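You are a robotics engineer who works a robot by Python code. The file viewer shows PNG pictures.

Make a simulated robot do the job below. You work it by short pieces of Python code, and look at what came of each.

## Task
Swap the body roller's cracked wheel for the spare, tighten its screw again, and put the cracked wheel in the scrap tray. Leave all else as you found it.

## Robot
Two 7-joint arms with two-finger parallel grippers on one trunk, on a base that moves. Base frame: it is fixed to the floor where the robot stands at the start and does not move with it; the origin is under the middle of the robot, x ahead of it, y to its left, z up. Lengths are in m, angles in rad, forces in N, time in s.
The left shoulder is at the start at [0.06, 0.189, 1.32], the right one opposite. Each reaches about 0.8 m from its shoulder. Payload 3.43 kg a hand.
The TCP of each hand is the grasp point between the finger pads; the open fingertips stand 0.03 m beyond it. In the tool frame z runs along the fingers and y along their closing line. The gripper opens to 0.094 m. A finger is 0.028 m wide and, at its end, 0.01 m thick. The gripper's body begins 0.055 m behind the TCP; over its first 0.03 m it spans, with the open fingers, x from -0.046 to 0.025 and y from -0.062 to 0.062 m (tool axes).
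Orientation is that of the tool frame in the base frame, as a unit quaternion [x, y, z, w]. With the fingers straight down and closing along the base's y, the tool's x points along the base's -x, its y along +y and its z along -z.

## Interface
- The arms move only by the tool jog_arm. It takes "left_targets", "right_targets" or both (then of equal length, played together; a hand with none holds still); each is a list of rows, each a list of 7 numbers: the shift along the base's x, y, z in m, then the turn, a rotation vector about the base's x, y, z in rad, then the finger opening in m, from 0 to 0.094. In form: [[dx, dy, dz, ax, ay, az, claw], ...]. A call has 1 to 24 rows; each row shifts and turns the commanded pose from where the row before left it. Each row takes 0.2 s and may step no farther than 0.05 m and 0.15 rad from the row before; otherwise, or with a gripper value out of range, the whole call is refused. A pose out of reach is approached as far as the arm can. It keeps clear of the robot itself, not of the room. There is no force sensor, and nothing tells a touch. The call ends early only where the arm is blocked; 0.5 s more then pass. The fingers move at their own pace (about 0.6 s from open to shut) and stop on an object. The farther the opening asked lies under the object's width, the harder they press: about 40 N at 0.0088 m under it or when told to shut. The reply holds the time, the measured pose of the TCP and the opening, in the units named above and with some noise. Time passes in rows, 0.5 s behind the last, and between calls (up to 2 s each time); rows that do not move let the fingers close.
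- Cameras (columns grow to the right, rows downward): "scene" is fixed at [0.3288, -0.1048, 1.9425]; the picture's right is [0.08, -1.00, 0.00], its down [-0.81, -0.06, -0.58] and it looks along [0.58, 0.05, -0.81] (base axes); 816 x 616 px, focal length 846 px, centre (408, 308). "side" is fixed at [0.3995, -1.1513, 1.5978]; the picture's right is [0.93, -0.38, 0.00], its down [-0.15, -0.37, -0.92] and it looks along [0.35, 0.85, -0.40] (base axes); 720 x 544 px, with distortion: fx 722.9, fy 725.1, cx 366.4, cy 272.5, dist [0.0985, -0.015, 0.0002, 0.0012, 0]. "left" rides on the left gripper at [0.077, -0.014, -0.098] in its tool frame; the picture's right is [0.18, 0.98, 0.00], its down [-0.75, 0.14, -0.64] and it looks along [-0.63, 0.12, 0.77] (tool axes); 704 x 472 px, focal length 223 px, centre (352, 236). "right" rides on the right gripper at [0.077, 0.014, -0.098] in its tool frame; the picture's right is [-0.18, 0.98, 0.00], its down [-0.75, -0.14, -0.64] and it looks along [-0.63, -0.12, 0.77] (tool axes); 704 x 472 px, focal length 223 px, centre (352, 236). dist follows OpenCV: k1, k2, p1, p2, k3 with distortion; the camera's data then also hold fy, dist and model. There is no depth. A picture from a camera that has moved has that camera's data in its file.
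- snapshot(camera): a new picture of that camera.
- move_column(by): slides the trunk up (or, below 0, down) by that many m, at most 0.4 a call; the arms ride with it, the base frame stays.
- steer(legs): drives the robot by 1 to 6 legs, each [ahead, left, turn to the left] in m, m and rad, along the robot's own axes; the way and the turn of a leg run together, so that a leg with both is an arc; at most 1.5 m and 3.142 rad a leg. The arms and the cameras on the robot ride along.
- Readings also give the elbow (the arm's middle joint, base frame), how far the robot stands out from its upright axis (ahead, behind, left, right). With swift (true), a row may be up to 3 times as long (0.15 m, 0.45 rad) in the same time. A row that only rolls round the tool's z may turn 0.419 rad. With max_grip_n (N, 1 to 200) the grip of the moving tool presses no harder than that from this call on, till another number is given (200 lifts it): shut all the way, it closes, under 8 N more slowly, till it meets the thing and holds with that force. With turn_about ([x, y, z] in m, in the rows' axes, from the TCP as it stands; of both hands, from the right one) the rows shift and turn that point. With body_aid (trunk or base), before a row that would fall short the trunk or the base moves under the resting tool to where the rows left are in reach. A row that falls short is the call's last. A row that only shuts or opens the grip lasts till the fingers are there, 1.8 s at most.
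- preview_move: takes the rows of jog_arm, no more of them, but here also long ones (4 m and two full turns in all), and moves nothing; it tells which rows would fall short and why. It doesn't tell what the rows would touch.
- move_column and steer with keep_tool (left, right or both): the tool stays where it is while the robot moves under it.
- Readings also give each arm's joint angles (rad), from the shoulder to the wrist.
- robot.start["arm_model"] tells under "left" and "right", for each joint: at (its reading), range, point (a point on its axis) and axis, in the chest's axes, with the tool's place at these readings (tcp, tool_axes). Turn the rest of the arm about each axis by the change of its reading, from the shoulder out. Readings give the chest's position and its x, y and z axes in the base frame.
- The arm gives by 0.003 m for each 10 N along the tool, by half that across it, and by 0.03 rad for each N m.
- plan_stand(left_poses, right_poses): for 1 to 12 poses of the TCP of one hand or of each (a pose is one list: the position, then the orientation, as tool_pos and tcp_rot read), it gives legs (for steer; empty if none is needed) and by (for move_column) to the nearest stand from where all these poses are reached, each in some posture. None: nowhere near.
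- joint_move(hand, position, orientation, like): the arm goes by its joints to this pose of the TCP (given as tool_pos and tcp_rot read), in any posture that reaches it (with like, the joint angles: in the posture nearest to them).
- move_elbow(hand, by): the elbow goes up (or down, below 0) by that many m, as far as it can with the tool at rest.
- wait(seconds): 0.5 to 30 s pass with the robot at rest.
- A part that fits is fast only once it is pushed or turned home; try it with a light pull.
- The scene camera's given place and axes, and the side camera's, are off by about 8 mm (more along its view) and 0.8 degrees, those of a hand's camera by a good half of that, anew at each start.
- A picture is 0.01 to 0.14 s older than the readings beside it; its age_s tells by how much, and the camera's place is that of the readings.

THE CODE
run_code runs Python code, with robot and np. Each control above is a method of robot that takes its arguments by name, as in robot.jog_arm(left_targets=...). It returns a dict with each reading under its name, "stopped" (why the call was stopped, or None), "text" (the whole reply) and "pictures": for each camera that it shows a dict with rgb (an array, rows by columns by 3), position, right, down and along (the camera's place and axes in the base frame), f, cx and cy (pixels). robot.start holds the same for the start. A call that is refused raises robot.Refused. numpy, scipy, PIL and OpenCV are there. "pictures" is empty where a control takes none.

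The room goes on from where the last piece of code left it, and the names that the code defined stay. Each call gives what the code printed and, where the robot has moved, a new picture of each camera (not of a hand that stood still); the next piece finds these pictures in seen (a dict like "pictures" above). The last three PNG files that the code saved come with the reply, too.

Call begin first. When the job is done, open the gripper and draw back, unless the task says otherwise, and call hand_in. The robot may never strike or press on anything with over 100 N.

Request:
begin()

```text
The code runs in /workdir/runs/start0.
time_s: 0.0
left_tool_pos: [0.4484, 0.296, 1.2202]
left_tcp_rot: [0.0, 1.0, 0.0, -0.001]
left_gripper_width: 0.094
left_joint angles: [0.267, 0.436, 0.103, 1.773, 0.0, 0.831, -0.267]
left_elbow: [0.231, 0.2356, 1.5831]
right_tool_pos: [0.3476, -0.0416, 1.2934]
right_tcp_rot: [0.0, 1.0, 0.0, 0.0]
right_gripper_width: 0.094
right_joint angles: [-0.475, 0.101, 0.093, 1.993, 0.0, 0.955, 0.475]
right_elbow: [0.13, -0.1522, 1.6276]
trunk travel left (down, up): [-0.892, 0.098]
robot x, y, heading: [0.0022, 0.0005, 0.001]
stands out: [0.498, 0.23, 0.358, 0.276]
chest position: [0.0026, 0.0001, 1.3193]
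chest axes: [[1.0, 0.0, -0.0013], [0.0, 1.0, -0.0006], [0.0013, 0.0006, 1.0]]
at 0 s; pictures: scene, right, left, side
```

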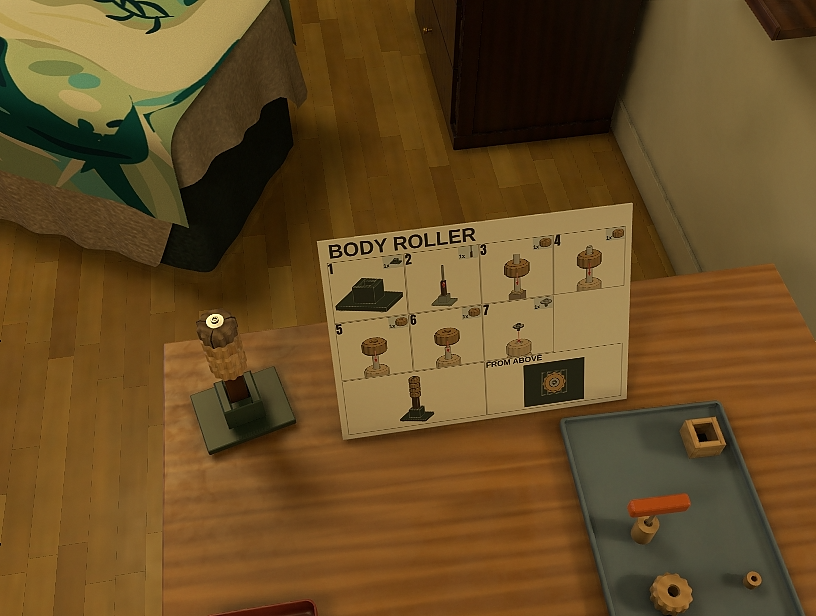

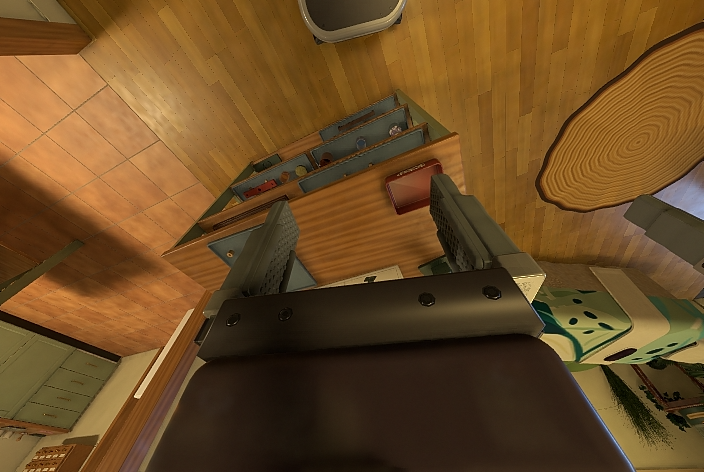

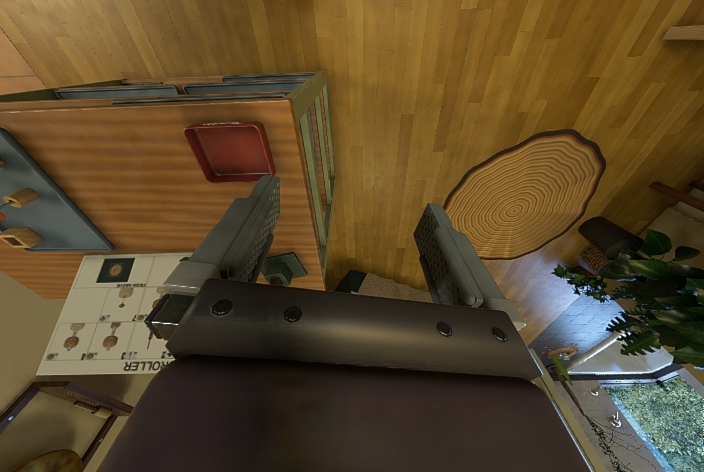

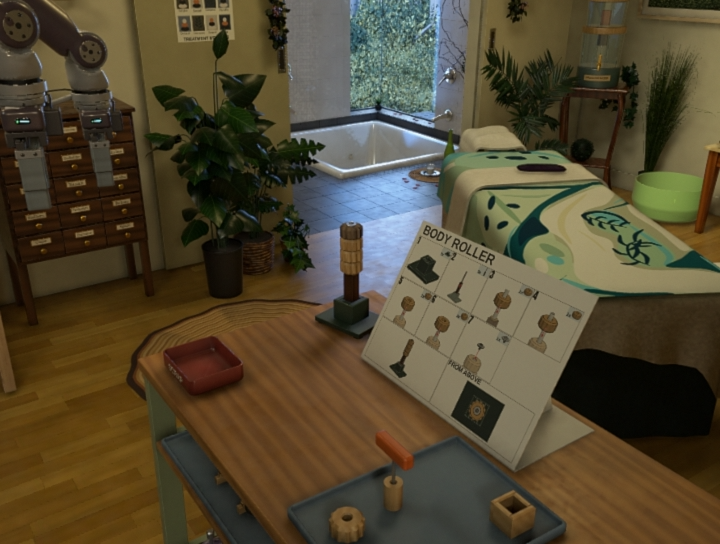

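```python
from PIL import Image
import cv2, json
st=robot.start
print({k:(v if k not in('pictures','text','arm_model') else '...') for k,v in st.items()})
print(st['arm_model'])
P=st['pictures']
for c in P: print(c,{k:v for k,v in P[c].items() if k!='rgb'})
def crop(p,box,s,name):
    im=Image.fromarray(p['rgb'] if isinstance(p,dict) else p).crop(box)
    im=im.resize((int(im.width*s),int(im.height*s)),Image.LANCZOS); im.save(name)
crop(P['scene'],(310,195,640,445),4,'a.png')
crop(P['scene'],(170,295,320,465),6,'b.png')
crop(P['scene'],(550,390,816,616),4,'c.png')
```

```text
{'stopped': None, 'text': '...', 'time_s': 0.0, 'left_tool_pos': [0.4484, 0.296, 1.2202], 'left_tcp_rot': [0.0, 1.0, 0.0, -0.001], 'left_gripper_width': 0.094, 'left_joint angles': [0.267, 0.436, 0.103, 1.773, 0.0, 0.831, -0.267], 'left_elbow': [0.231, 0.2356, 1.5831], 'right_tool_pos': [0.3476, -0.0416, 1.2934], 'right_tcp_rot': [0.0, 1.0, 0.0, 0.0], 'right_gripper_width': 0.094, 'right_joint angles': [-0.475, 0.101, 0.093, 1.993, 0.0, 0.955, 0.475], 'right_elbow': [0.13, -0.1522, 1.6276], 'trunk travel left (down, up)': [-0.892, 0.098], 'robot x, y, heading': [0.0022, 0.0005, 0.001], 'stands out': [0.498, 0.23, 0.358, 0.276], 'chest position': [0.0026, 0.0001, 1.3193], 'chest axes': [[1.0, 0.0, -0.0013], [0.0, 1.0, -0.0006], [0.0013, 0.0006, 1.0]], 'pictures': '...', 'arm_model': '...'}
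{'left': {'at': [0.26704, 0.43546, 0.10263, 1.77256, 0.0, 0.83078, -0.26704], 'range': [[-2.25147, 2.25147], [-0.31416, 2.70526], [-0.45379, 1.65806], [0.03491, 2.56563], [-2.86234, 2.86234], [-2.00713, 0.95993], [-3.00197, 3.00197]], 'point': [[0.0584, 0.188, -0.0994], [0.0583, 0.188, 0.0006], [0.1227, 0.2056, 0.1446], [0.2297, 0.2348, 0.2634], [0.314, 0.2579, 0.2307], [0.4452, 0.2938, 0.1069], [0.4453, 0.2938, 0.0369]], 'axis': [[-0.0013, -0.0006, 1.0], [-0.2639, 0.9646, 0.0003], [-0.2639, 0.9646, 0.0003], [-0.2639, 0.9646, 0.0003], [-0.7133, -0.1953, 0.6731], [-0.2639, 0.9646, 0.0002], [-0.0015, -0.0007, 1.0]], 'slides': [False, False, False, False, False, False, False], 'tcp': [0.4455, 0.2939, -0.0981], 'tool_axes': [[-1.0, 0.0, -0.0015], [0.0, 1.0, 0.0007], [0.0015, 0.0007, -1.0]]}, 'right': {'at': [-0.47386, 0.10175, 0.09233, 1.99247, -0.00017, 0.95487, 0.47403], 'range': [[-2.25147, 2.25147], [-0.31416, 2.70526], [-0.45379, 1.65806], [0.03491, 2.56563], [-2.86234, 2.86234], [-2.00713, 0.95993], [-3.00197, 3.00197]], 'point': [[0.0584, -0.1896, -0.0996], [0.0583, -0.1897, 0.0004], [0.0724, -0.1824, 0.1583], [0.1298, -0.153, 0.3075], [0.2105, -0.1116, 0.2859], [0.3442, -0.043, 0.1799], [0.3443, -0.043, 0.1099]], 'axis': [[0.0013, 0.0006, -1.0], [-0.4564, 0.8898, 0.0], [-0.4564, 0.8898, 0.0], [-0.4564, 0.8898, 0.0], [0.7271, 0.3729, -0.5765], [-0.4565, 0.8897, -0.0002], [0.0015, 0.0006, -1.0]], 'slides': [False, False, False, False, False, False, False], 'tcp': [0.3445, -0.0429, -0.0251], 'tool_axes': [[-1.0, 0.0, -0.0015], [0.0, 1.0, 0.0006], [0.0015, 0.0006, -1.0]]}}
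scene {'position': array([ 0.3288, -0.1048,  1.9425]), 'right': array([ 0.0783, -0.9969,  0.    ]), 'down': array([-0.8104, -0.0636, -0.5824]), 'along': array([ 0.5806,  0.0456, -0.8129]), 'f': 846.2, 'cx': 408.0, 'cy': 308.0, 'age_s': 0.024}
right {'position': array([ 0.2702, -0.0263,  1.3909]), 'right': array([ 1.835e-01,  9.830e-01, -5.000e-04]), 'down': array([ 0.7544, -0.1405,  0.6412]), 'along': array([ 0.6302, -0.118 , -0.7674]), 'f': 222.9, 'cx': 352.0, 'cy': 236.0, 'age_s': 0.04}
left {'position': array([0.3727, 0.2816, 1.3176]), 'right': array([-0.1845,  0.9828, -0.0011]), 'down': array([0.7537, 0.1422, 0.6416]), 'along': array([ 0.6308,  0.1176, -0.767 ]), 'f': 222.9, 'cx': 352.0, 'cy': 236.0, 'age_s': 0.049}
side {'position': array([ 0.3995, -1.1513,  1.5978]), 'right': array([ 0.9255, -0.3787,  0.    ]), 'down': array([-0.1526, -0.3731, -0.9152]), 'along': array([ 0.3465,  0.847 , -0.4031]), 'f': 722.9, 'cx': 366.4, 'cy': 272.5, 'fy': 725.1, 'dist': array([ 0.0985, -0.015 ,  0.0002,  0.0012,  0.    ]), 'model': 'radial', 'age_s': 0.024}
at 0 s; pictures: a.png, b.png, c.png
```

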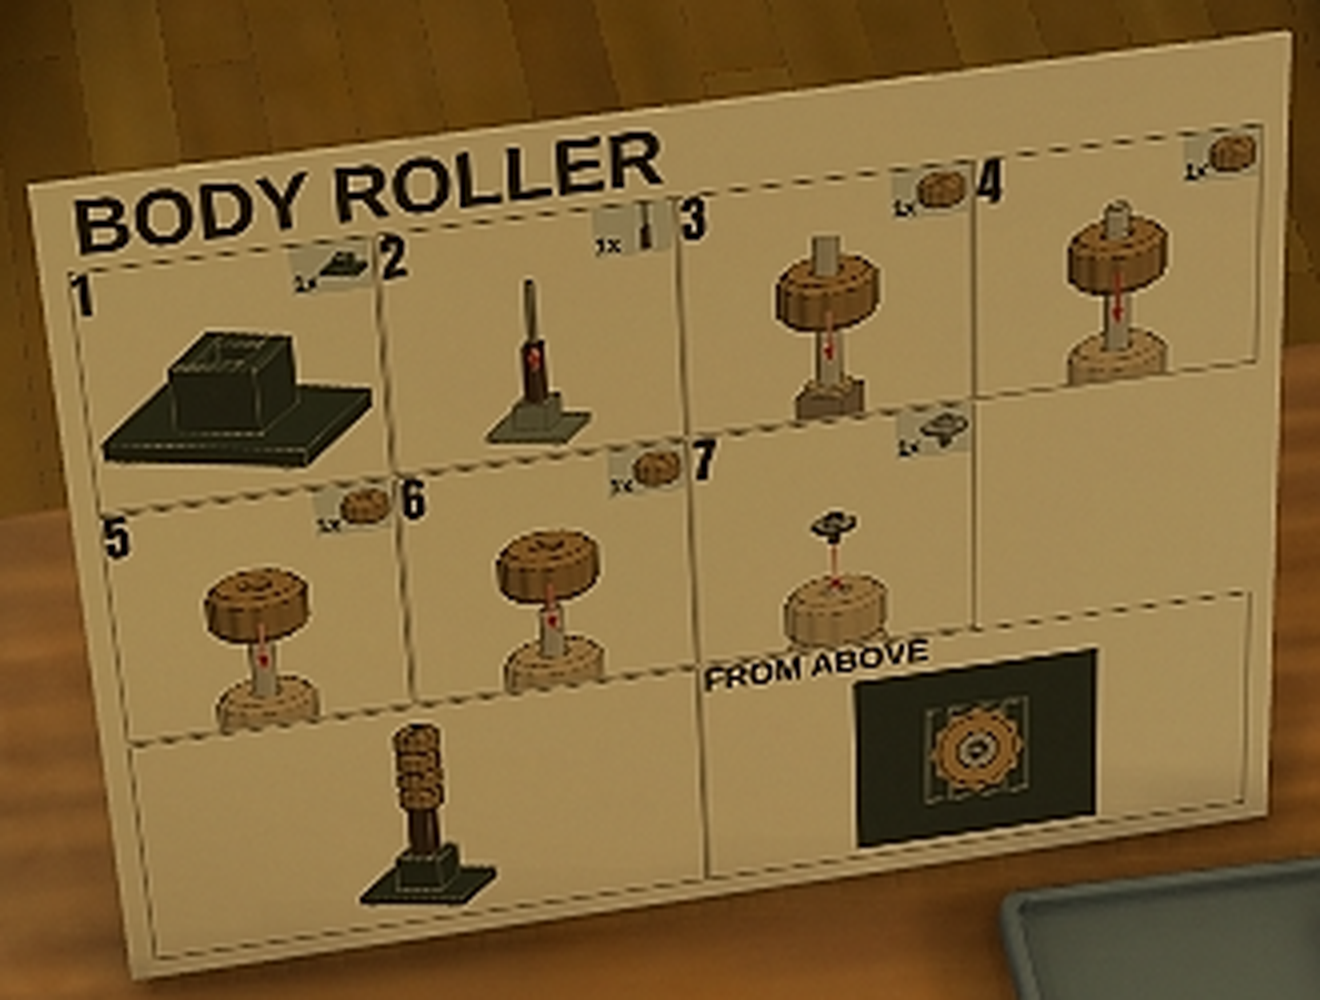

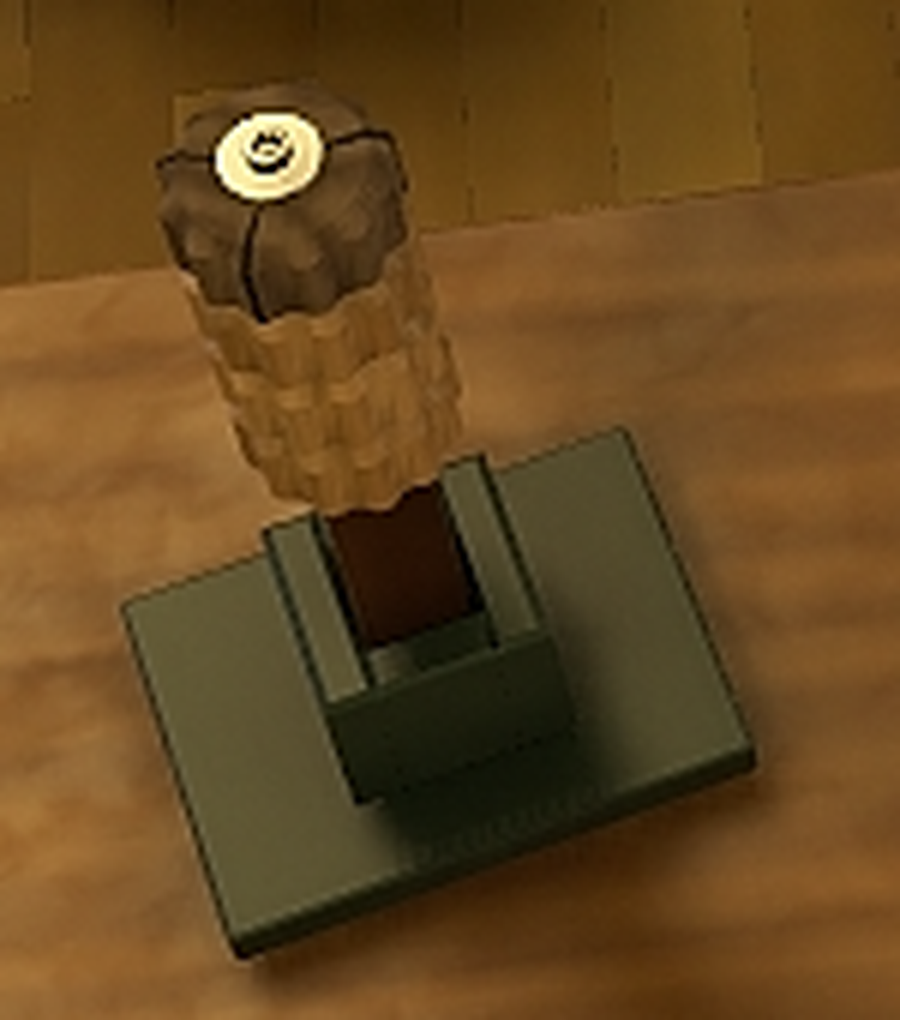

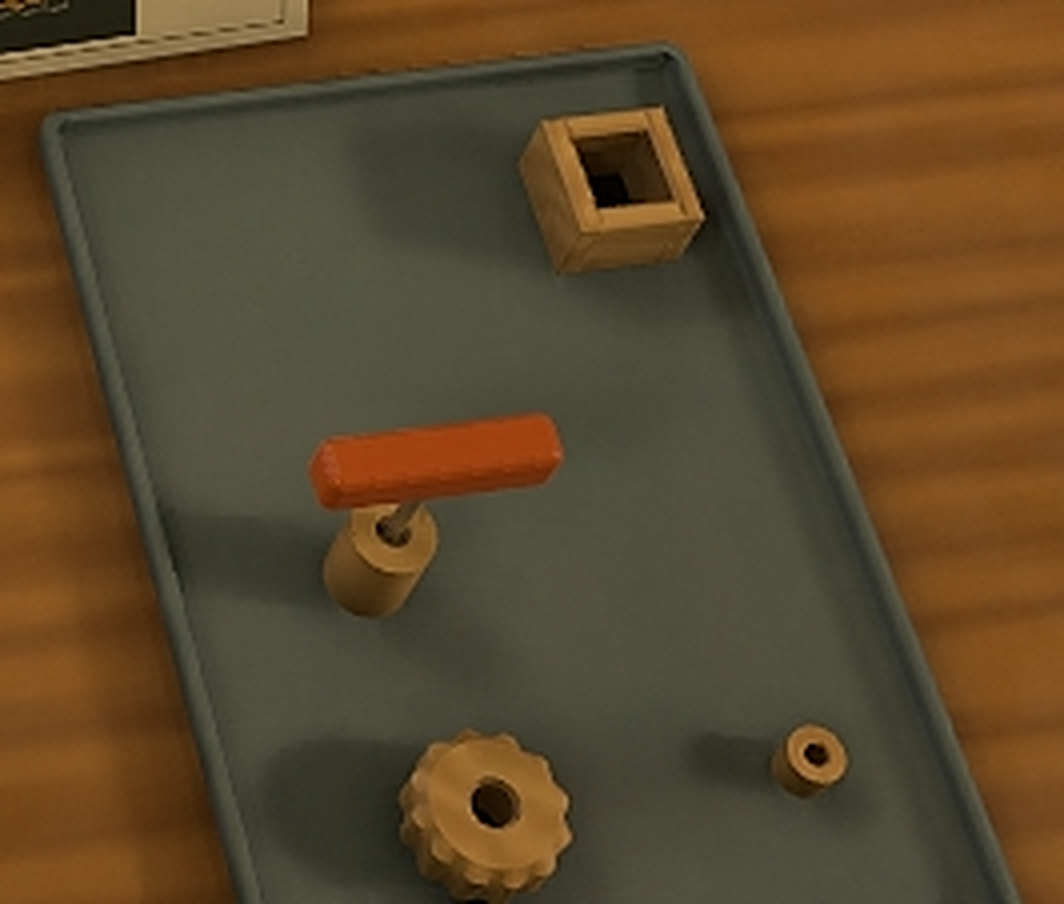

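```python
crop(P['side'],(300,210,400,345),7,'a.png')
crop(P['side'],(280,420,580,544),4,'b.png')
crop(P['side'],(130,300,330,544),4,'c.png')
def ray(p,u,v):
    if 'dist' in p:
        K=np.array([[p['f'],0,p['cx']],[0,p.get('fy',p['f']),p['cy']],[0,0,1]])
        x,y=cv2.undistortPoints(np.array([[[u,v]]],float),K,np.array(p['dist']))[0,0]
    else: x,y=(u-p['cx'])/p['f'],(v-p['cy'])/p['f']
    d=np.array(p['along'])+x*np.array(p['right'])+y*np.array(p['down'])
    return np.array(p['position']),d/np.linalg.norm(d)
def tri(*obs):
    A=np.zeros((3,3));b=np.zeros(3);rs=[ray(*o) for o in obs]
    for o,d in rs:
        M=np.eye(3)-np.outer(d,d);A+=M;b+=M@o
    X=np.linalg.solve(A,b)
    return X,[round(float(np.linalg.norm(np.cross(X-o,d))),4) for o,d in rs]
def onz(p,u,v,z):
    o,d=ray(p,u,v);return o+d*(z-o[2])/d[2]
def proj(p,X):
    r=np.array(X)-p['position'];x=r@p['right']/(r@p['along']);y=r@p['down']/(r@p['along'])
    if 'dist' in p:
        k=p['dist'];r2=x*x+y*y;s=1+k[0]*r2+k[1]*r2*r2
        x,y=x*s+2*k[2]*x*y+k[3]*(r2+2*x*x),y*s+k[2]*(r2+2*y*y)+2*k[3]*x*y
    return np.array([p['cx']+p['f']*x,p['cy']+p.get('fy',p['f'])*y])
np.set_printoptions(precision=4,suppress=True)
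S,D=P['scene'],P['side']
print('screw',tri((S,214.5,320),(D,351,224)))
print('key',tri((S,659,504),(D,394,448)))
print('spare',tri((S,673.5,590.5),(D,347,516)))
print('box',tri((S,705,432),(D,513,503)))
print('sheet corner',tri((S,343,439),(D,362,358)),tri((S,317,241),(D,424,221)),tri((S,633,203),(D,599,296)),tri((S,627,398),(D,516,471)))
```

```text
screw (array([0.9092, 0.1818, 1.0794]), [0.0009, 0.0009])
key (array([ 0.7601, -0.3808,  0.9525]), [0.0031, 0.0031])
spare (array([ 0.6776, -0.408 ,  0.8819]), [0.0034, 0.0034])
box (array([ 0.9026, -0.4736,  0.8842]), [0.0024, 0.0024])
sheet corner (array([0.8735, 0.0314, 0.8475]), [0.0001, 0.0001]) (array([1.0214, 0.0668, 1.109 ]), [0.0007, 0.0007]) (array([ 1.1191, -0.343 ,  1.1086]), [0.0, 0.0]) (array([ 0.9718, -0.379 ,  0.8468]), [0.0014, 0.0014])
at 0 s; pictures: a.png, b.png, c.png
```

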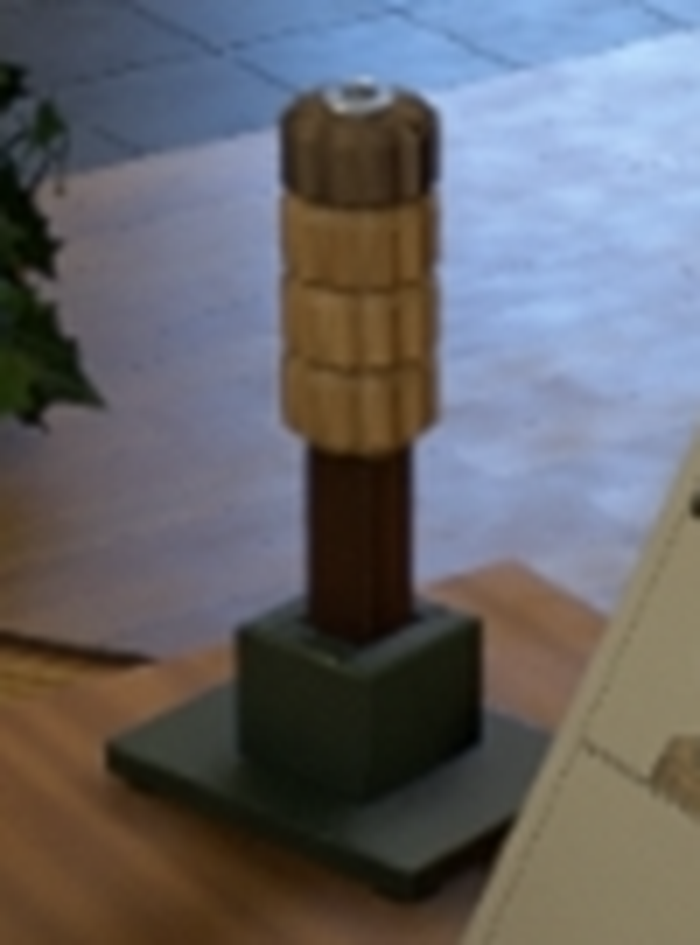

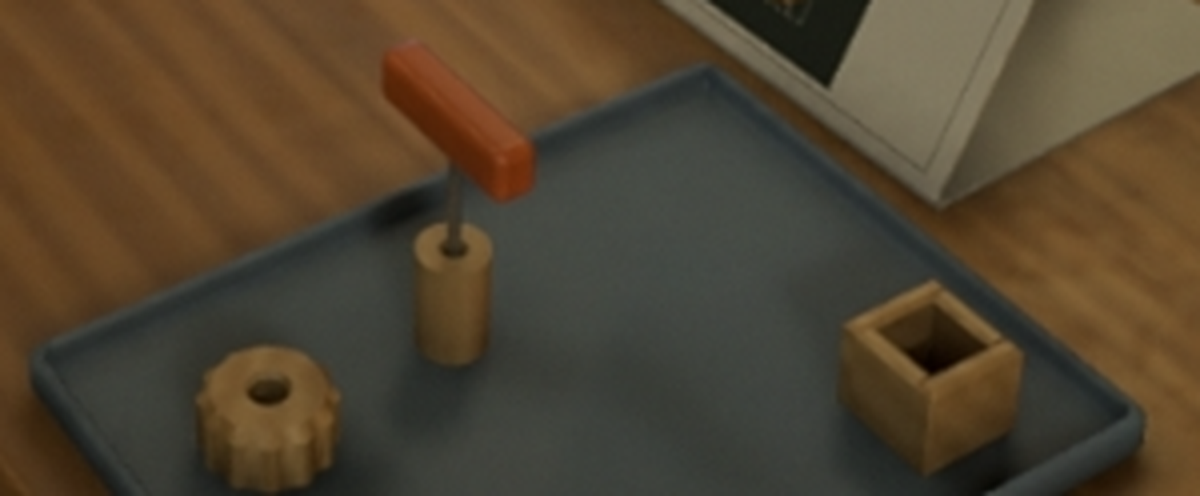

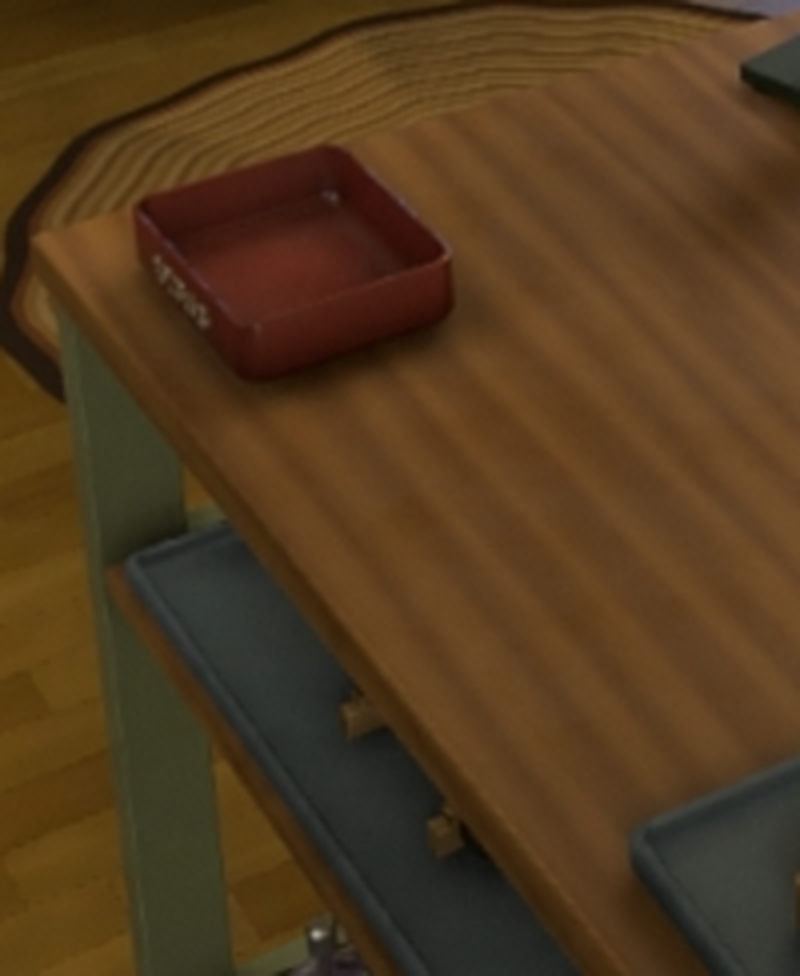

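```python
zt=0.846
print('corner FL',onz(D,139,359,zt),'front edge',onz(D,280,544,zt),'BL',onz(S,164,343,zt),'BR',onz(S,774,264,zt))
L0,R0=P['left'],P['right']
print('L',onz(L0,291,98,zt),onz(L0,0,113,zt),'R',onz(R0,458,134,zt),onz(R0,163,258,zt))
print('scrap',onz(D,203,352,zt+0.03),onz(L0,228,150,zt+0.03))
print('small cyl',onz(S,754,578,zt+0.025))
print('stand',[onz(S,170+u/6,295+v/6,zt+0.015) for u,v in [(122,607),(625,428),(757,748),(235,935)]])
q=[0,1,0,0]
print(robot.plan_stand(left_poses=[[0.909,0.18,1.2]+q,[0.909,0.18,1.05]+q],right_poses=[[0.76,-0.38,0.94]+q,[0.68,-0.41,0.87]+q]))
print(robot.plan_stand(right_poses=[[0.909,0.18,1.2]+q,[0.909,0.18,1.05]+q,[0.76,-0.38,0.94]+q,[0.68,-0.41,0.87]+q]))
print(robot.plan_stand(left_poses=[[0.909,0.18,1.2]+q,[0.909,0.18,1.05]+q,[0.76,-0.38,0.94]+q,[0.68,-0.41,0.87]+q]))
```

```text
corner FL [0.4585 0.2032 0.846 ] front edge [ 0.5831 -0.3863  0.846 ] BL [1.0159 0.3281 0.846 ] BR [ 1.2487 -0.6404  0.846 ]
L [0.4597 0.1846 0.846 ] [ 0.586  -0.3558  0.846 ] R [0.4614 0.1862 0.846 ] [ 0.6954 -0.7738  0.846 ]
scrap [0.5743 0.1283 0.876 ] [0.5655 0.0708 0.876 ]
small cyl [ 0.7086 -0.515   0.871 ]
stand [array([0.9181, 0.2609, 0.861 ]), array([0.9784, 0.1473, 0.861 ]), array([0.892 , 0.1006, 0.861 ]), array([0.8337, 0.2146, 0.861 ])]
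{'stopped': None, 'text': 'legs: None\nby: None', 'legs': None, 'by': None, 'pictures': {}}
{'stopped': None, 'text': 'legs: None\nby: None', 'legs': None, 'by': None, 'pictures': {}}
{'stopped': None, 'text': 'legs: None\nby: None', 'legs': None, 'by': None, 'pictures': {}}
at 0 s; pictures: scene, side
```

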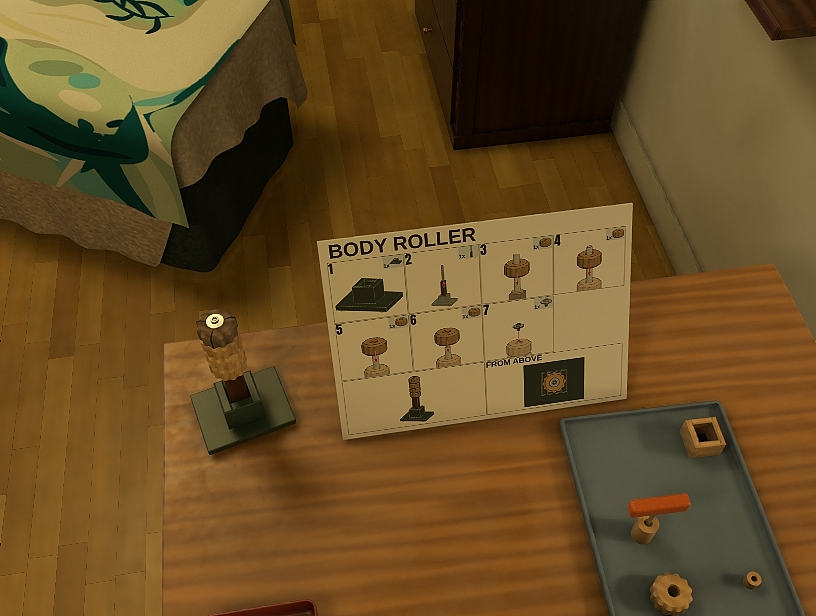

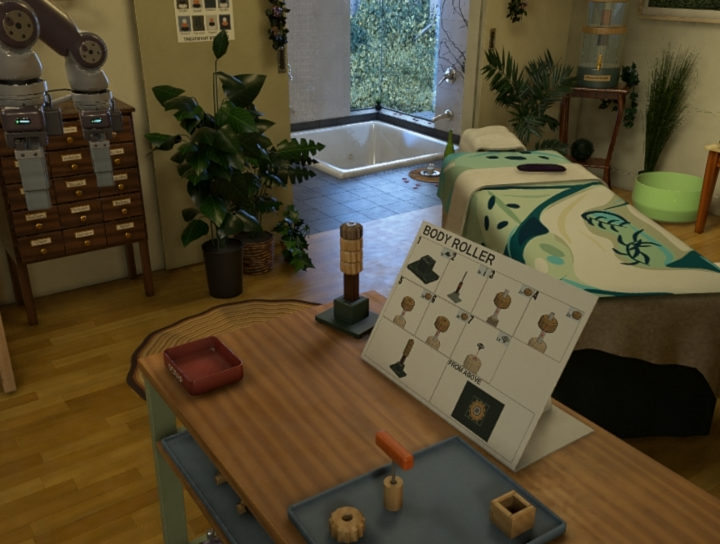

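```python
import time
from scipy.spatial.transform import Rotation as Rot
last=None
def show(r):
    global last
    last=r
    print({k:v for k,v in r.items() if k in('stopped','time_s','left_tool_pos','left_tcp_rot','left_gripper_width','right_tool_pos','right_tcp_rot','right_gripper_width','robot x, y, heading','left_joint angles','right_joint angles','trunk travel left (down, up)')})
r=robot.steer(legs=[[0,0,0.229],[0,-0.544,0],[0.12,0,0]]);show(r);print(r['text'])
r=robot.snapshot(camera='left');print(r['text'],r.keys())
```

```text
{'stopped': None, 'time_s': 5.5, 'left_tool_pos': [0.6116, -0.1078, 1.2202], 'left_tcp_rot': [-0.116, 0.993, -0.001, -0.002], 'left_gripper_width': 0.094, 'left_joint angles': [0.267, 0.433, 0.103, 1.775, 0.0, 0.831, -0.269], 'right_tool_pos': [0.5913, -0.4589, 1.2931], 'right_tcp_rot': [-0.116, 0.993, -0.001, -0.001], 'right_gripper_width': 0.094, 'right_joint angles': [-0.475, 0.099, 0.093, 1.995, 0.0, 0.956, 0.476], 'trunk travel left (down, up)': [-0.892, 0.098], 'robot x, y, heading': [0.2427, -0.4987, 0.235]}
time_s: 5.5
left_tool_pos: [0.6116, -0.1078, 1.2202]
left_tcp_rot: [-0.116, 0.993, -0.001, -0.002]
left_gripper_width: 0.094
left_joint angles: [0.267, 0.433, 0.103, 1.775, 0.0, 0.831, -0.269]
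left_elbow: [0.4161, -0.2161, 1.5816]
right_tool_pos: [0.5913, -0.4589, 1.2931]
right_tcp_rot: [-0.116, 0.993, -0.001, -0.001]
right_gripper_width: 0.094
right_joint angles: [-0.475, 0.099, 0.093, 1.995, 0.0, 0.956, 0.476]
right_elbow: [0.4074, -0.6165, 1.6261]
trunk travel left (down, up): [-0.892, 0.098]
robot x, y, heading: [0.2427, -0.4987, 0.235]
stands out: [0.498, 0.243, 0.358, 0.276]
chest position: [0.2458, -0.4978, 1.3188]
chest axes: [[0.9732, 0.2298, -0.0015], [-0.2299, 0.9732, -0.0007], [0.0013, 0.001, 1.0]]
taken dict_keys(['stopped', 'text', 'taken', 'pictures'])
at 5 s; pictures: scene, right, left, side
```

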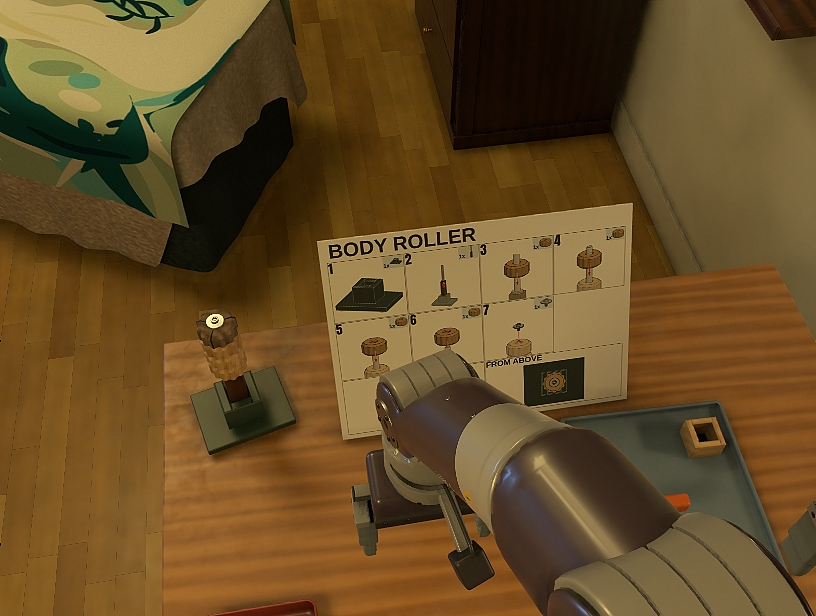

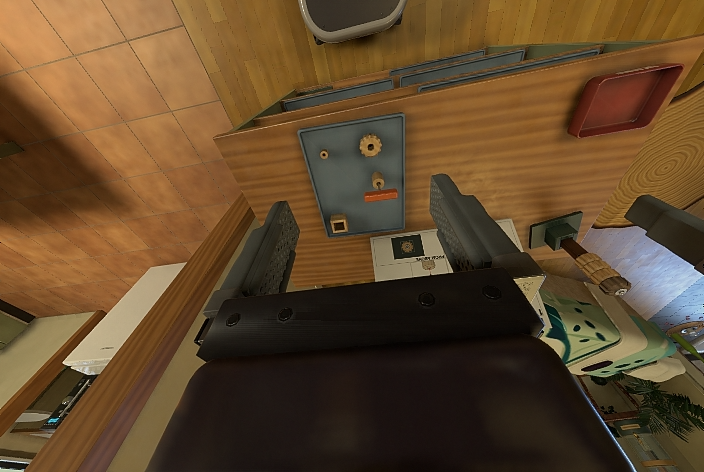

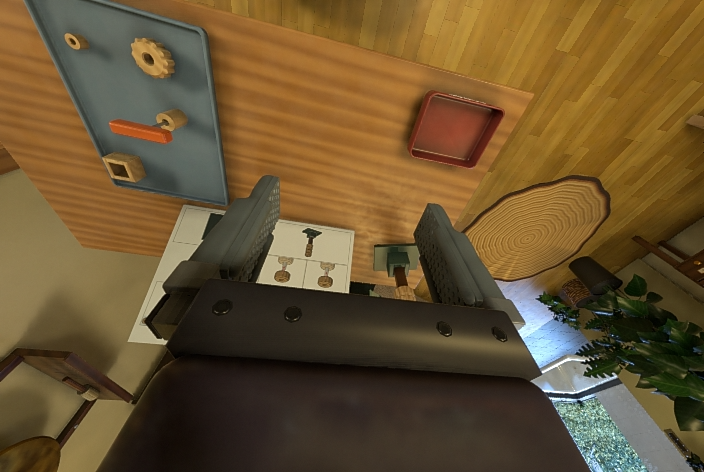

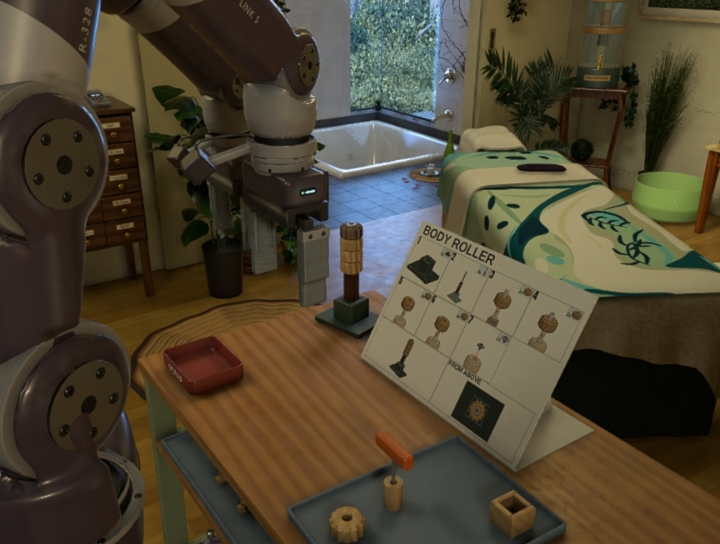

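```python
import pickle
CMD={};GRIP={'left':0.094,'right':0.094}
def pose(h,r=None):
    r=r or last
    return np.array(r[h+'_tool_pos']),Rot.from_quat(r[h+'_tcp_rot'])
def sync(h=None,r=None):
    for k in ([h] if h else ['left','right']): CMD[k]=pose(k,r)
def Rd(yaw,tilt=0,roll=0):
    # fingers down, camera toward -heading(yaw); tilt>0: fingers point ahead
    return Rot.from_euler('z',yaw)*Rot.from_euler('y',-tilt)*Rot.from_euler('x',roll)*Rot.from_quat([0,1,0,0])
def brief(h,r=None):
    r=r or last
    p,R=pose(h,r);e=(R*CMD[h][1].inv()).as_rotvec()
    print(h,'t',r['time_s'],'p',p,'err mm',np.round((p-CMD[h][0])*1e3,1),'rot err',np.round(e,3),'w',r[h+'_gripper_width'],'j',r[h+'_joint angles'],'STOP '+str(r['stopped']) if r['stopped'] else '')
def mkrows(h,p=None,R=None,g=None,step=0.03,astep=0.12):
    p0,R0=CMD[h];p=p0 if p is None else np.array(p,float);R=R0 if R is None else R
    g=GRIP[h] if g is None else g
    d=p-p0;w=(R*R0.inv()).as_rotvec()
    n=max(1,int(np.ceil(np.linalg.norm(d)/step-1e-9)),int(np.ceil(np.linalg.norm(w)/astep-1e-9)))
    return [list(map(float,list(d/n)+list(w/n)+[g]))]*n
def play(h,rows,quiet=False,**kw):
    global last
    for i in range(0,len(rows),24):
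        ch=rows[i:i+24]
        r=robot.jog_arm(**{h+'_targets':ch},**kw);last=r
        p,R=CMD[h]
        for w in ch: p=p+np.array(w[:3]);R=Rot.from_rotvec(w[3:6])*R
        CMD[h]=(p,R);GRIP[h]=ch[-1][6]
        if r['stopped']:
            brief(h);print(r['text']);sync(h);raise RuntimeError('stopped')
    if not quiet: brief(h)
    return r
def go(h,p=None,R=None,g=None,step=0.03,astep=0.12,quiet=False,**kw):
    return play(h,mkrows(h,p,R,g,step,astep),quiet,**kw)
def rel(h,d,**kw): return go(h,CMD[h][0]+np.array(d),**kw)
def prev(h,p=None,R=None):
    print(robot.preview_move(**{h+'_targets':mkrows(h,p,R,None,0.05,0.15)[:24]})['text'])
def snap(c): return robot.snapshot(camera=c)['pictures'][c]
def rest(t=0.5):
    global last
    last=robot.wait(seconds=t);return last
rest();sync()
HD=0.232
views={'left':[],'right':[]}
def grab(h):
    r=rest();p=snap(h);p['tp'],p['tR']=pose(h,r);views[h].append(p);return p
grab('right');grab('left')
r=go('right',[0.66,-0.48,1.12],Rd(HD));print(r['text'],r['pictures'].keys());grab('right')
```

```text
right t 9.6 p [ 0.6605 -0.4831  1.1203] err mm [ 0.5 -3.1  0.3] rot err [-0.002  0.002  0.001] w 0.094 j [-0.302, 0.469, 0.307, 1.885, -0.002, 0.482, 0.304] 
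time_s: 9.6
left_tool_pos: [0.6126, -0.1082, 1.2205]
left_tcp_rot: [-0.116, 0.993, -0.001, -0.002]
left_gripper_width: 0.094
left_joint angles: [0.267, 0.435, 0.103, 1.773, 0.0, 0.833, -0.269]
left_elbow: [0.4123, -0.2155, 1.5824]
right_tool_pos: [0.6605, -0.4831, 1.1203]
right_tcp_rot: [-0.116, 0.993, -0.001, -0.001]
right_gripper_width: 0.094
right_joint angles: [-0.302, 0.469, 0.307, 1.885, -0.002, 0.482, 0.304]
right_elbow: [0.5251, -0.5632, 1.5504]
right joints allow a turn about the tool's z of: [2.618, -3.316]
trunk travel left (down, up): [-0.892, 0.098]
robot x, y, heading: [0.2425, -0.4988, 0.235]
stands out: [0.498, 0.243, 0.358, 0.27]
chest position: [0.2459, -0.498, 1.3187]
chest axes: [[0.9732, 0.2299, -0.0017], [-0.2299, 0.9732, -0.0006], [0.0016, 0.001, 1.0]] dict_keys([])
at 10 s; pictures: scene, right, side
```

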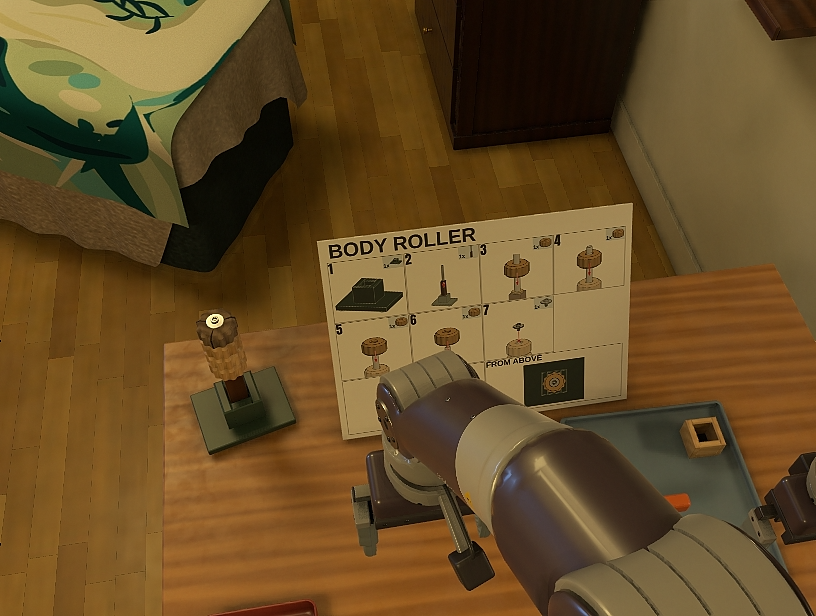

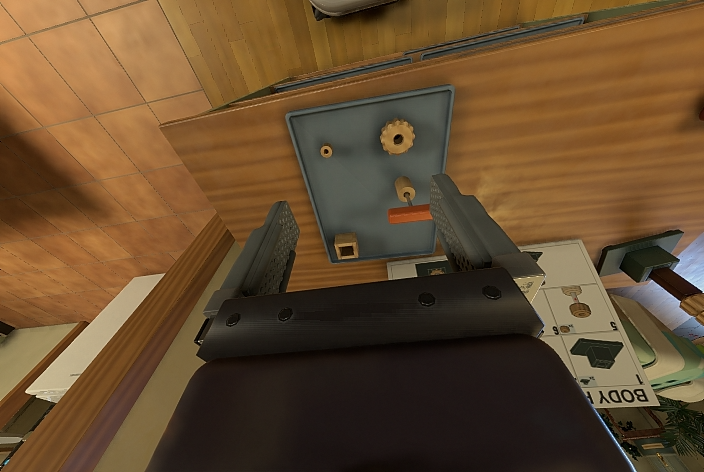

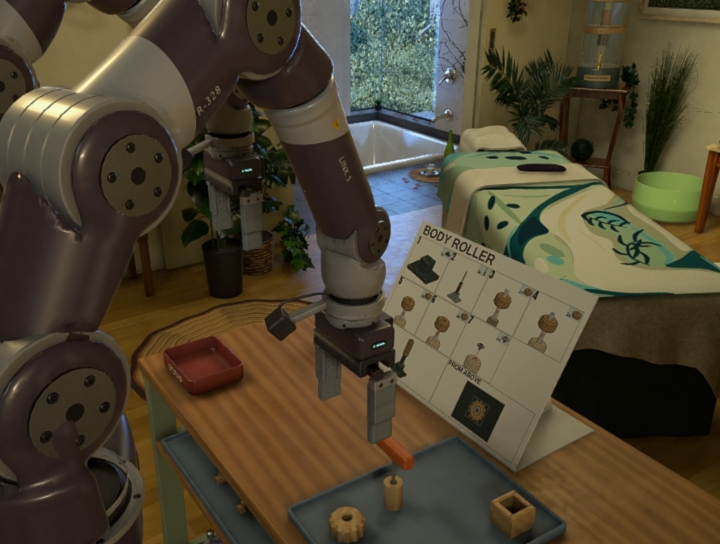

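```python
brief('right')
for p,yaw,tilt,roll in [([0.70,-0.46,1.08],0.7,0,0),([0.72,-0.46,1.08],1.5,0,0),([0.74,-0.46,1.10],2.3,0,0),([0.70,-0.50,1.12],1.0,0.3,0),([0.70,-0.44,1.08],0,0,0),([0.72,-0.44,1.08],-0.8,0,0),([0.74,-0.46,1.08],-1.6,0,0),([0.74,-0.48,1.10],-2.4,0,0),([0.70,-0.50,1.12],-1.0,-0.3,0),([0.68,-0.50,1.12],0,-0.3,0.3),([0.70,-0.52,1.10],0,0.3,-0.3),([0.66,-0.56,1.10],0,0,0)]:
    go('right',p,Rd(HD+yaw,tilt,roll),quiet=True);a=pose('right')[0];rest(1.0);grab('right');print(np.round((a-CMD['right'][0])*1e3,1),end=' ');brief('right')
```

```text
right t 10.1 p [ 0.6606 -0.483   1.1202] err mm [ 0.6 -3.   0.2] rot err [-0.002  0.002  0.001] w 0.094 j [-0.302, 0.469, 0.307, 1.883, -0.002, 0.482, 0.304] 
[-0.2 -1.6  0.1] right t 13.1 p [ 0.6995 -0.4618  1.0803] err mm [-0.5 -1.8  0.3] rot err [-0.001  0.002 -0.001] w 0.094 j [-0.3, 0.661, 0.295, 1.686, -0.003, 0.499, -0.394] 
[-0.5 -2.5 -0. ] right t 16.4 p [ 0.7193 -0.4625  1.0799] err mm [-0.7 -2.5 -0.1] rot err [-0.001 -0.002 -0.001] w 0.094 j [-0.274, 0.703, 0.279, 1.611, -0.003, 0.543, -1.223] 
[-2.  -1.2 -0.6] right t 19.7 p [ 0.738  -0.4614  1.0998] err mm [-2.  -1.4 -0.2] rot err [ 0.001 -0.003  0.002] w 0.094 j [-0.253, 0.709, 0.246, 1.55, 0.0, 0.632, -2.047] 
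[-0.  -1.7 -0. ] right t 24.1 p [ 0.6998 -0.5017  1.1201] err mm [-0.2 -1.7  0.1] rot err [-0.001 -0.001  0.001] w 0.094 j [-0.087, 0.398, 0.436, 1.866, 0.766, 0.344, -1.628] 
[ 0.1 -0.   1.3] right t 27.8 p [ 0.6999 -0.4405  1.0814] err mm [-0.1 -0.5  1.4] rot err [-0.002  0.002  0.003] w 0.094 j [-0.339, 0.777, 0.106, 1.745, -0.005, 0.513, 0.342] 
[-0.6  0.1  0.7] right t 31.2 p [ 0.7196 -0.44    1.0808] err mm [-0.4 -0.   0.8] rot err [-0.006 -0.005  0.002] w 0.094 j [-0.318, 0.813, 0.101, 1.667, -0.012, 0.555, 1.126] 
[-0.1 -1.9  2.1] right t 34.4 p [ 0.7396 -0.4615  1.0822] err mm [-0.4 -1.5  2.2] rot err [-0.003 -0.003  0.001] w 0.094 j [-0.255, 0.824, 0.106, 1.627, -0.005, 0.581, 1.859] 
[-0.4 -1.4  1.6] right t 37.6 p [ 0.7397 -0.4812  1.1016] err mm [-0.3 -1.2  1.6] rot err [-0.001  0.006  0.003] w 0.094 j [-0.211, 0.759, 0.117, 1.66, -0.002, 0.611, 2.609] 
[ 0.1 -2.2  1.3] right t 42.0 p [ 0.7003 -0.5018  1.1215] err mm [ 0.3 -1.8  1.5] rot err [-0.005 -0.001 -0.005] w 0.094 j [-0.072, 0.653, 0.185, 1.726, 0.384, 0.759, 0.773] 
[-0.2 -2.1  1.1] right t 45.6 p [ 0.6795 -0.5006  1.1214] err mm [-0.5 -0.6  1.4] rot err [-0.001  0.003 -0.006] w 0.094 j [-0.058, 0.665, 0.227, 1.669, 0.408, 0.904, -0.199] 
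[ 0.4 -2.8  1.2] right t 49.1 p [ 0.7009 -0.5221  1.1012] err mm [ 0.9 -2.1  1.2] rot err [-0.002  0.001 -0.003] w 0.094 j [-0.363, 0.349, 0.646, 1.756, -1.082, 0.442, 1.415] 
[ 0.2 -2.   1.7] right t 51.9 p [ 0.6609 -0.5612  1.1016] err mm [ 0.9 -1.2  1.6] rot err [ 0.002  0.002 -0.003] w 0.094 j [-0.094, 0.525, 0.202, 2.086, 0.005, 0.326, 0.093]
at 52 s; pictures: scene, right, side
```

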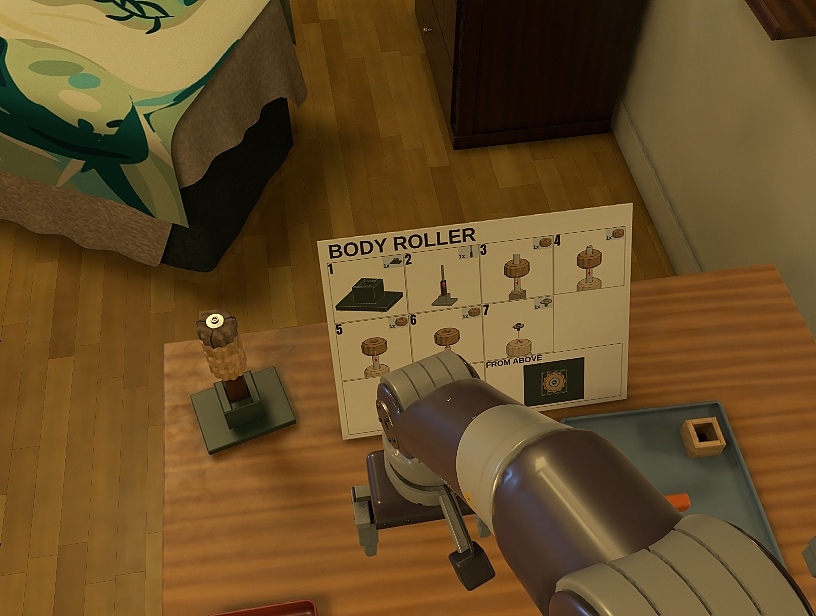

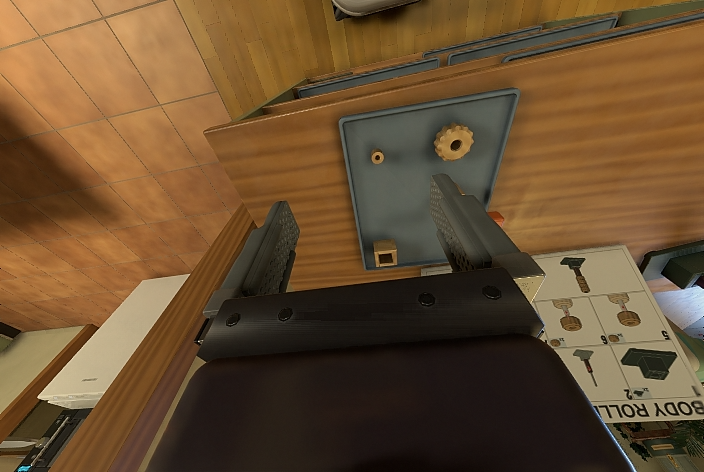

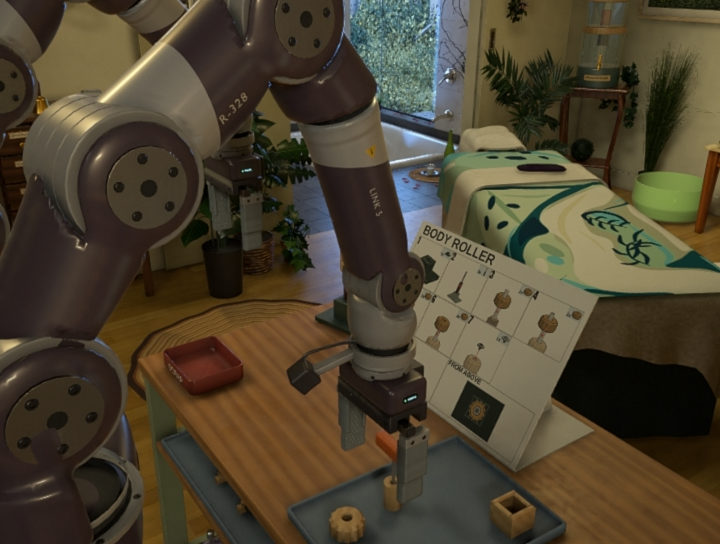

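```python
go('right',[0.62,-0.72,1.15],Rd(HD));grab('right')
for p,yaw,tilt,roll in [([0.64,-0.28,1.12],0,0,0),([0.68,-0.38,1.08],0.7,0,0),([0.70,-0.40,1.08],1.5,0,0),([0.72,-0.38,1.10],2.2,0,0),([0.68,-0.36,1.12],1.0,0.3,0),([0.68,-0.40,1.08],0,0,0),([0.70,-0.38,1.08],-0.8,0,0),([0.72,-0.38,1.08],-1.6,0,0),([0.72,-0.36,1.10],-2.4,0,0),([0.68,-0.36,1.12],-1.0,-0.3,0),([0.66,-0.36,1.12],0,-0.3,0.3),([0.68,-0.34,1.10],0,0.3,-0.3),([0.66,-0.30,1.10],0,0,0)]:
    go('left',p,Rd(HD+yaw,tilt,roll),quiet=True);rest(0.5);grab('left');brief('left')
pickle.dump(views,open('views.pkl','wb'))
```

```text
right t 53.9 p [ 0.6211 -0.7225  1.153 ] err mm [ 1.1 -2.5  3. ] rot err [ 0.002  0.002 -0.003] w 0.094 j [0.428, 0.279, 0.202, 2.283, 0.005, 0.375, -0.429] 
left t 57.9 p [ 0.6365 -0.2812  1.1233] err mm [-3.5 -1.2  3.3] rot err [ 0.006 -0.003  0.001] w 0.094 j [-0.176, 0.51, 0.262, 1.857, -0.01, 0.508, 0.187] 
left t 60.7 p [ 0.6784 -0.3825  1.081 ] err mm [-1.6 -2.5  1. ] rot err [ 0.008 -0.003 -0.003] w 0.094 j [-0.426, 0.719, 0.244, 1.632, -0.014, 0.545, 1.134] 
left t 63.4 p [ 0.7    -0.3999  1.0817] err mm [-0.   0.1  1.7] rot err [ 0.008  0.009 -0.003] w 0.094 j [-0.457, 0.789, 0.215, 1.515, -0.009, 0.628, 1.962] 
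left t 66.0 p [ 0.719  -0.3816  1.1022] err mm [-1.  -1.6  2.2] rot err [ 0.003  0.003 -0.004] w 0.094 j [-0.408, 0.791, 0.187, 1.459, -0.009, 0.709, 2.611] 
left t 69.7 p [ 0.6799 -0.362   1.1206] err mm [-0.1 -2.   0.6] rot err [ 0.004  0.    -0.   ] w 0.094 j [-0.52, 0.618, 0.265, 1.669, -0.527, 0.642, 1.955] 
left t 72.9 p [ 0.6796 -0.402   1.0801] err mm [-0.4 -2.   0.1] rot err [ 0.    -0.002  0.001] w 0.094 j [-0.468, 0.749, 0.209, 1.63, 0.0, 0.55, 0.469] 
left t 75.6 p [ 0.6989 -0.3821  1.0824] err mm [-1.1 -2.1  2.4] rot err [-0.002 -0.008  0.   ] w 0.094 j [-0.41, 0.782, 0.197, 1.562, 0.002, 0.59, -0.393] 
left t 78.4 p [ 0.7199 -0.382   1.0821] err mm [-0.1 -2.   2.1] rot err [ 0. -0. -0.] w 0.094 j [-0.405, 0.841, 0.173, 1.461, 0.002, 0.663, -1.196] 
left t 81.2 p [ 0.7188 -0.3619  1.1003] err mm [-1.2 -1.9  0.3] rot err [-0.006  0.003 -0.002] w 0.094 j [-0.36, 0.789, 0.178, 1.48, 0.009, 0.696, -2.047] 
left t 85.3 p [ 0.6809 -0.3611  1.1209] err mm [ 0.9 -1.1  0.9] rot err [-0.024 -0.008 -0.082] w 0.094 j [-0.449, 0.799, 0.154, 1.459, -0.188, 0.969, -0.511] 
left t 87.2 p [ 0.6763 -0.3619  1.1192] err mm [16.3 -1.9 -0.8] rot err [-0.265  0.069 -0.879] w 0.094 j [-0.456, 0.817, 0.133, 1.477, -0.199, 0.977, -0.38] 
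left t 91.0 p [ 0.6963 -0.3425  1.0982] err mm [16.3 -2.5 -1.8] rot err [ 0.359 -0.342 -0.774] w 0.094 j [-0.215, -0.017, 1.391, 1.185, 1.292, 0.246, -1.943] 
left t 93.4 p [ 0.6752 -0.3024  1.0969] err mm [15.2 -2.4 -3.1] rot err [ 0.062 -0.139 -0.913] w 0.094 j [-0.23, 0.689, 0.106, 1.908, 0.021, 0.29, -0.703]
at 93 s; pictures: scene, right, left, side
```

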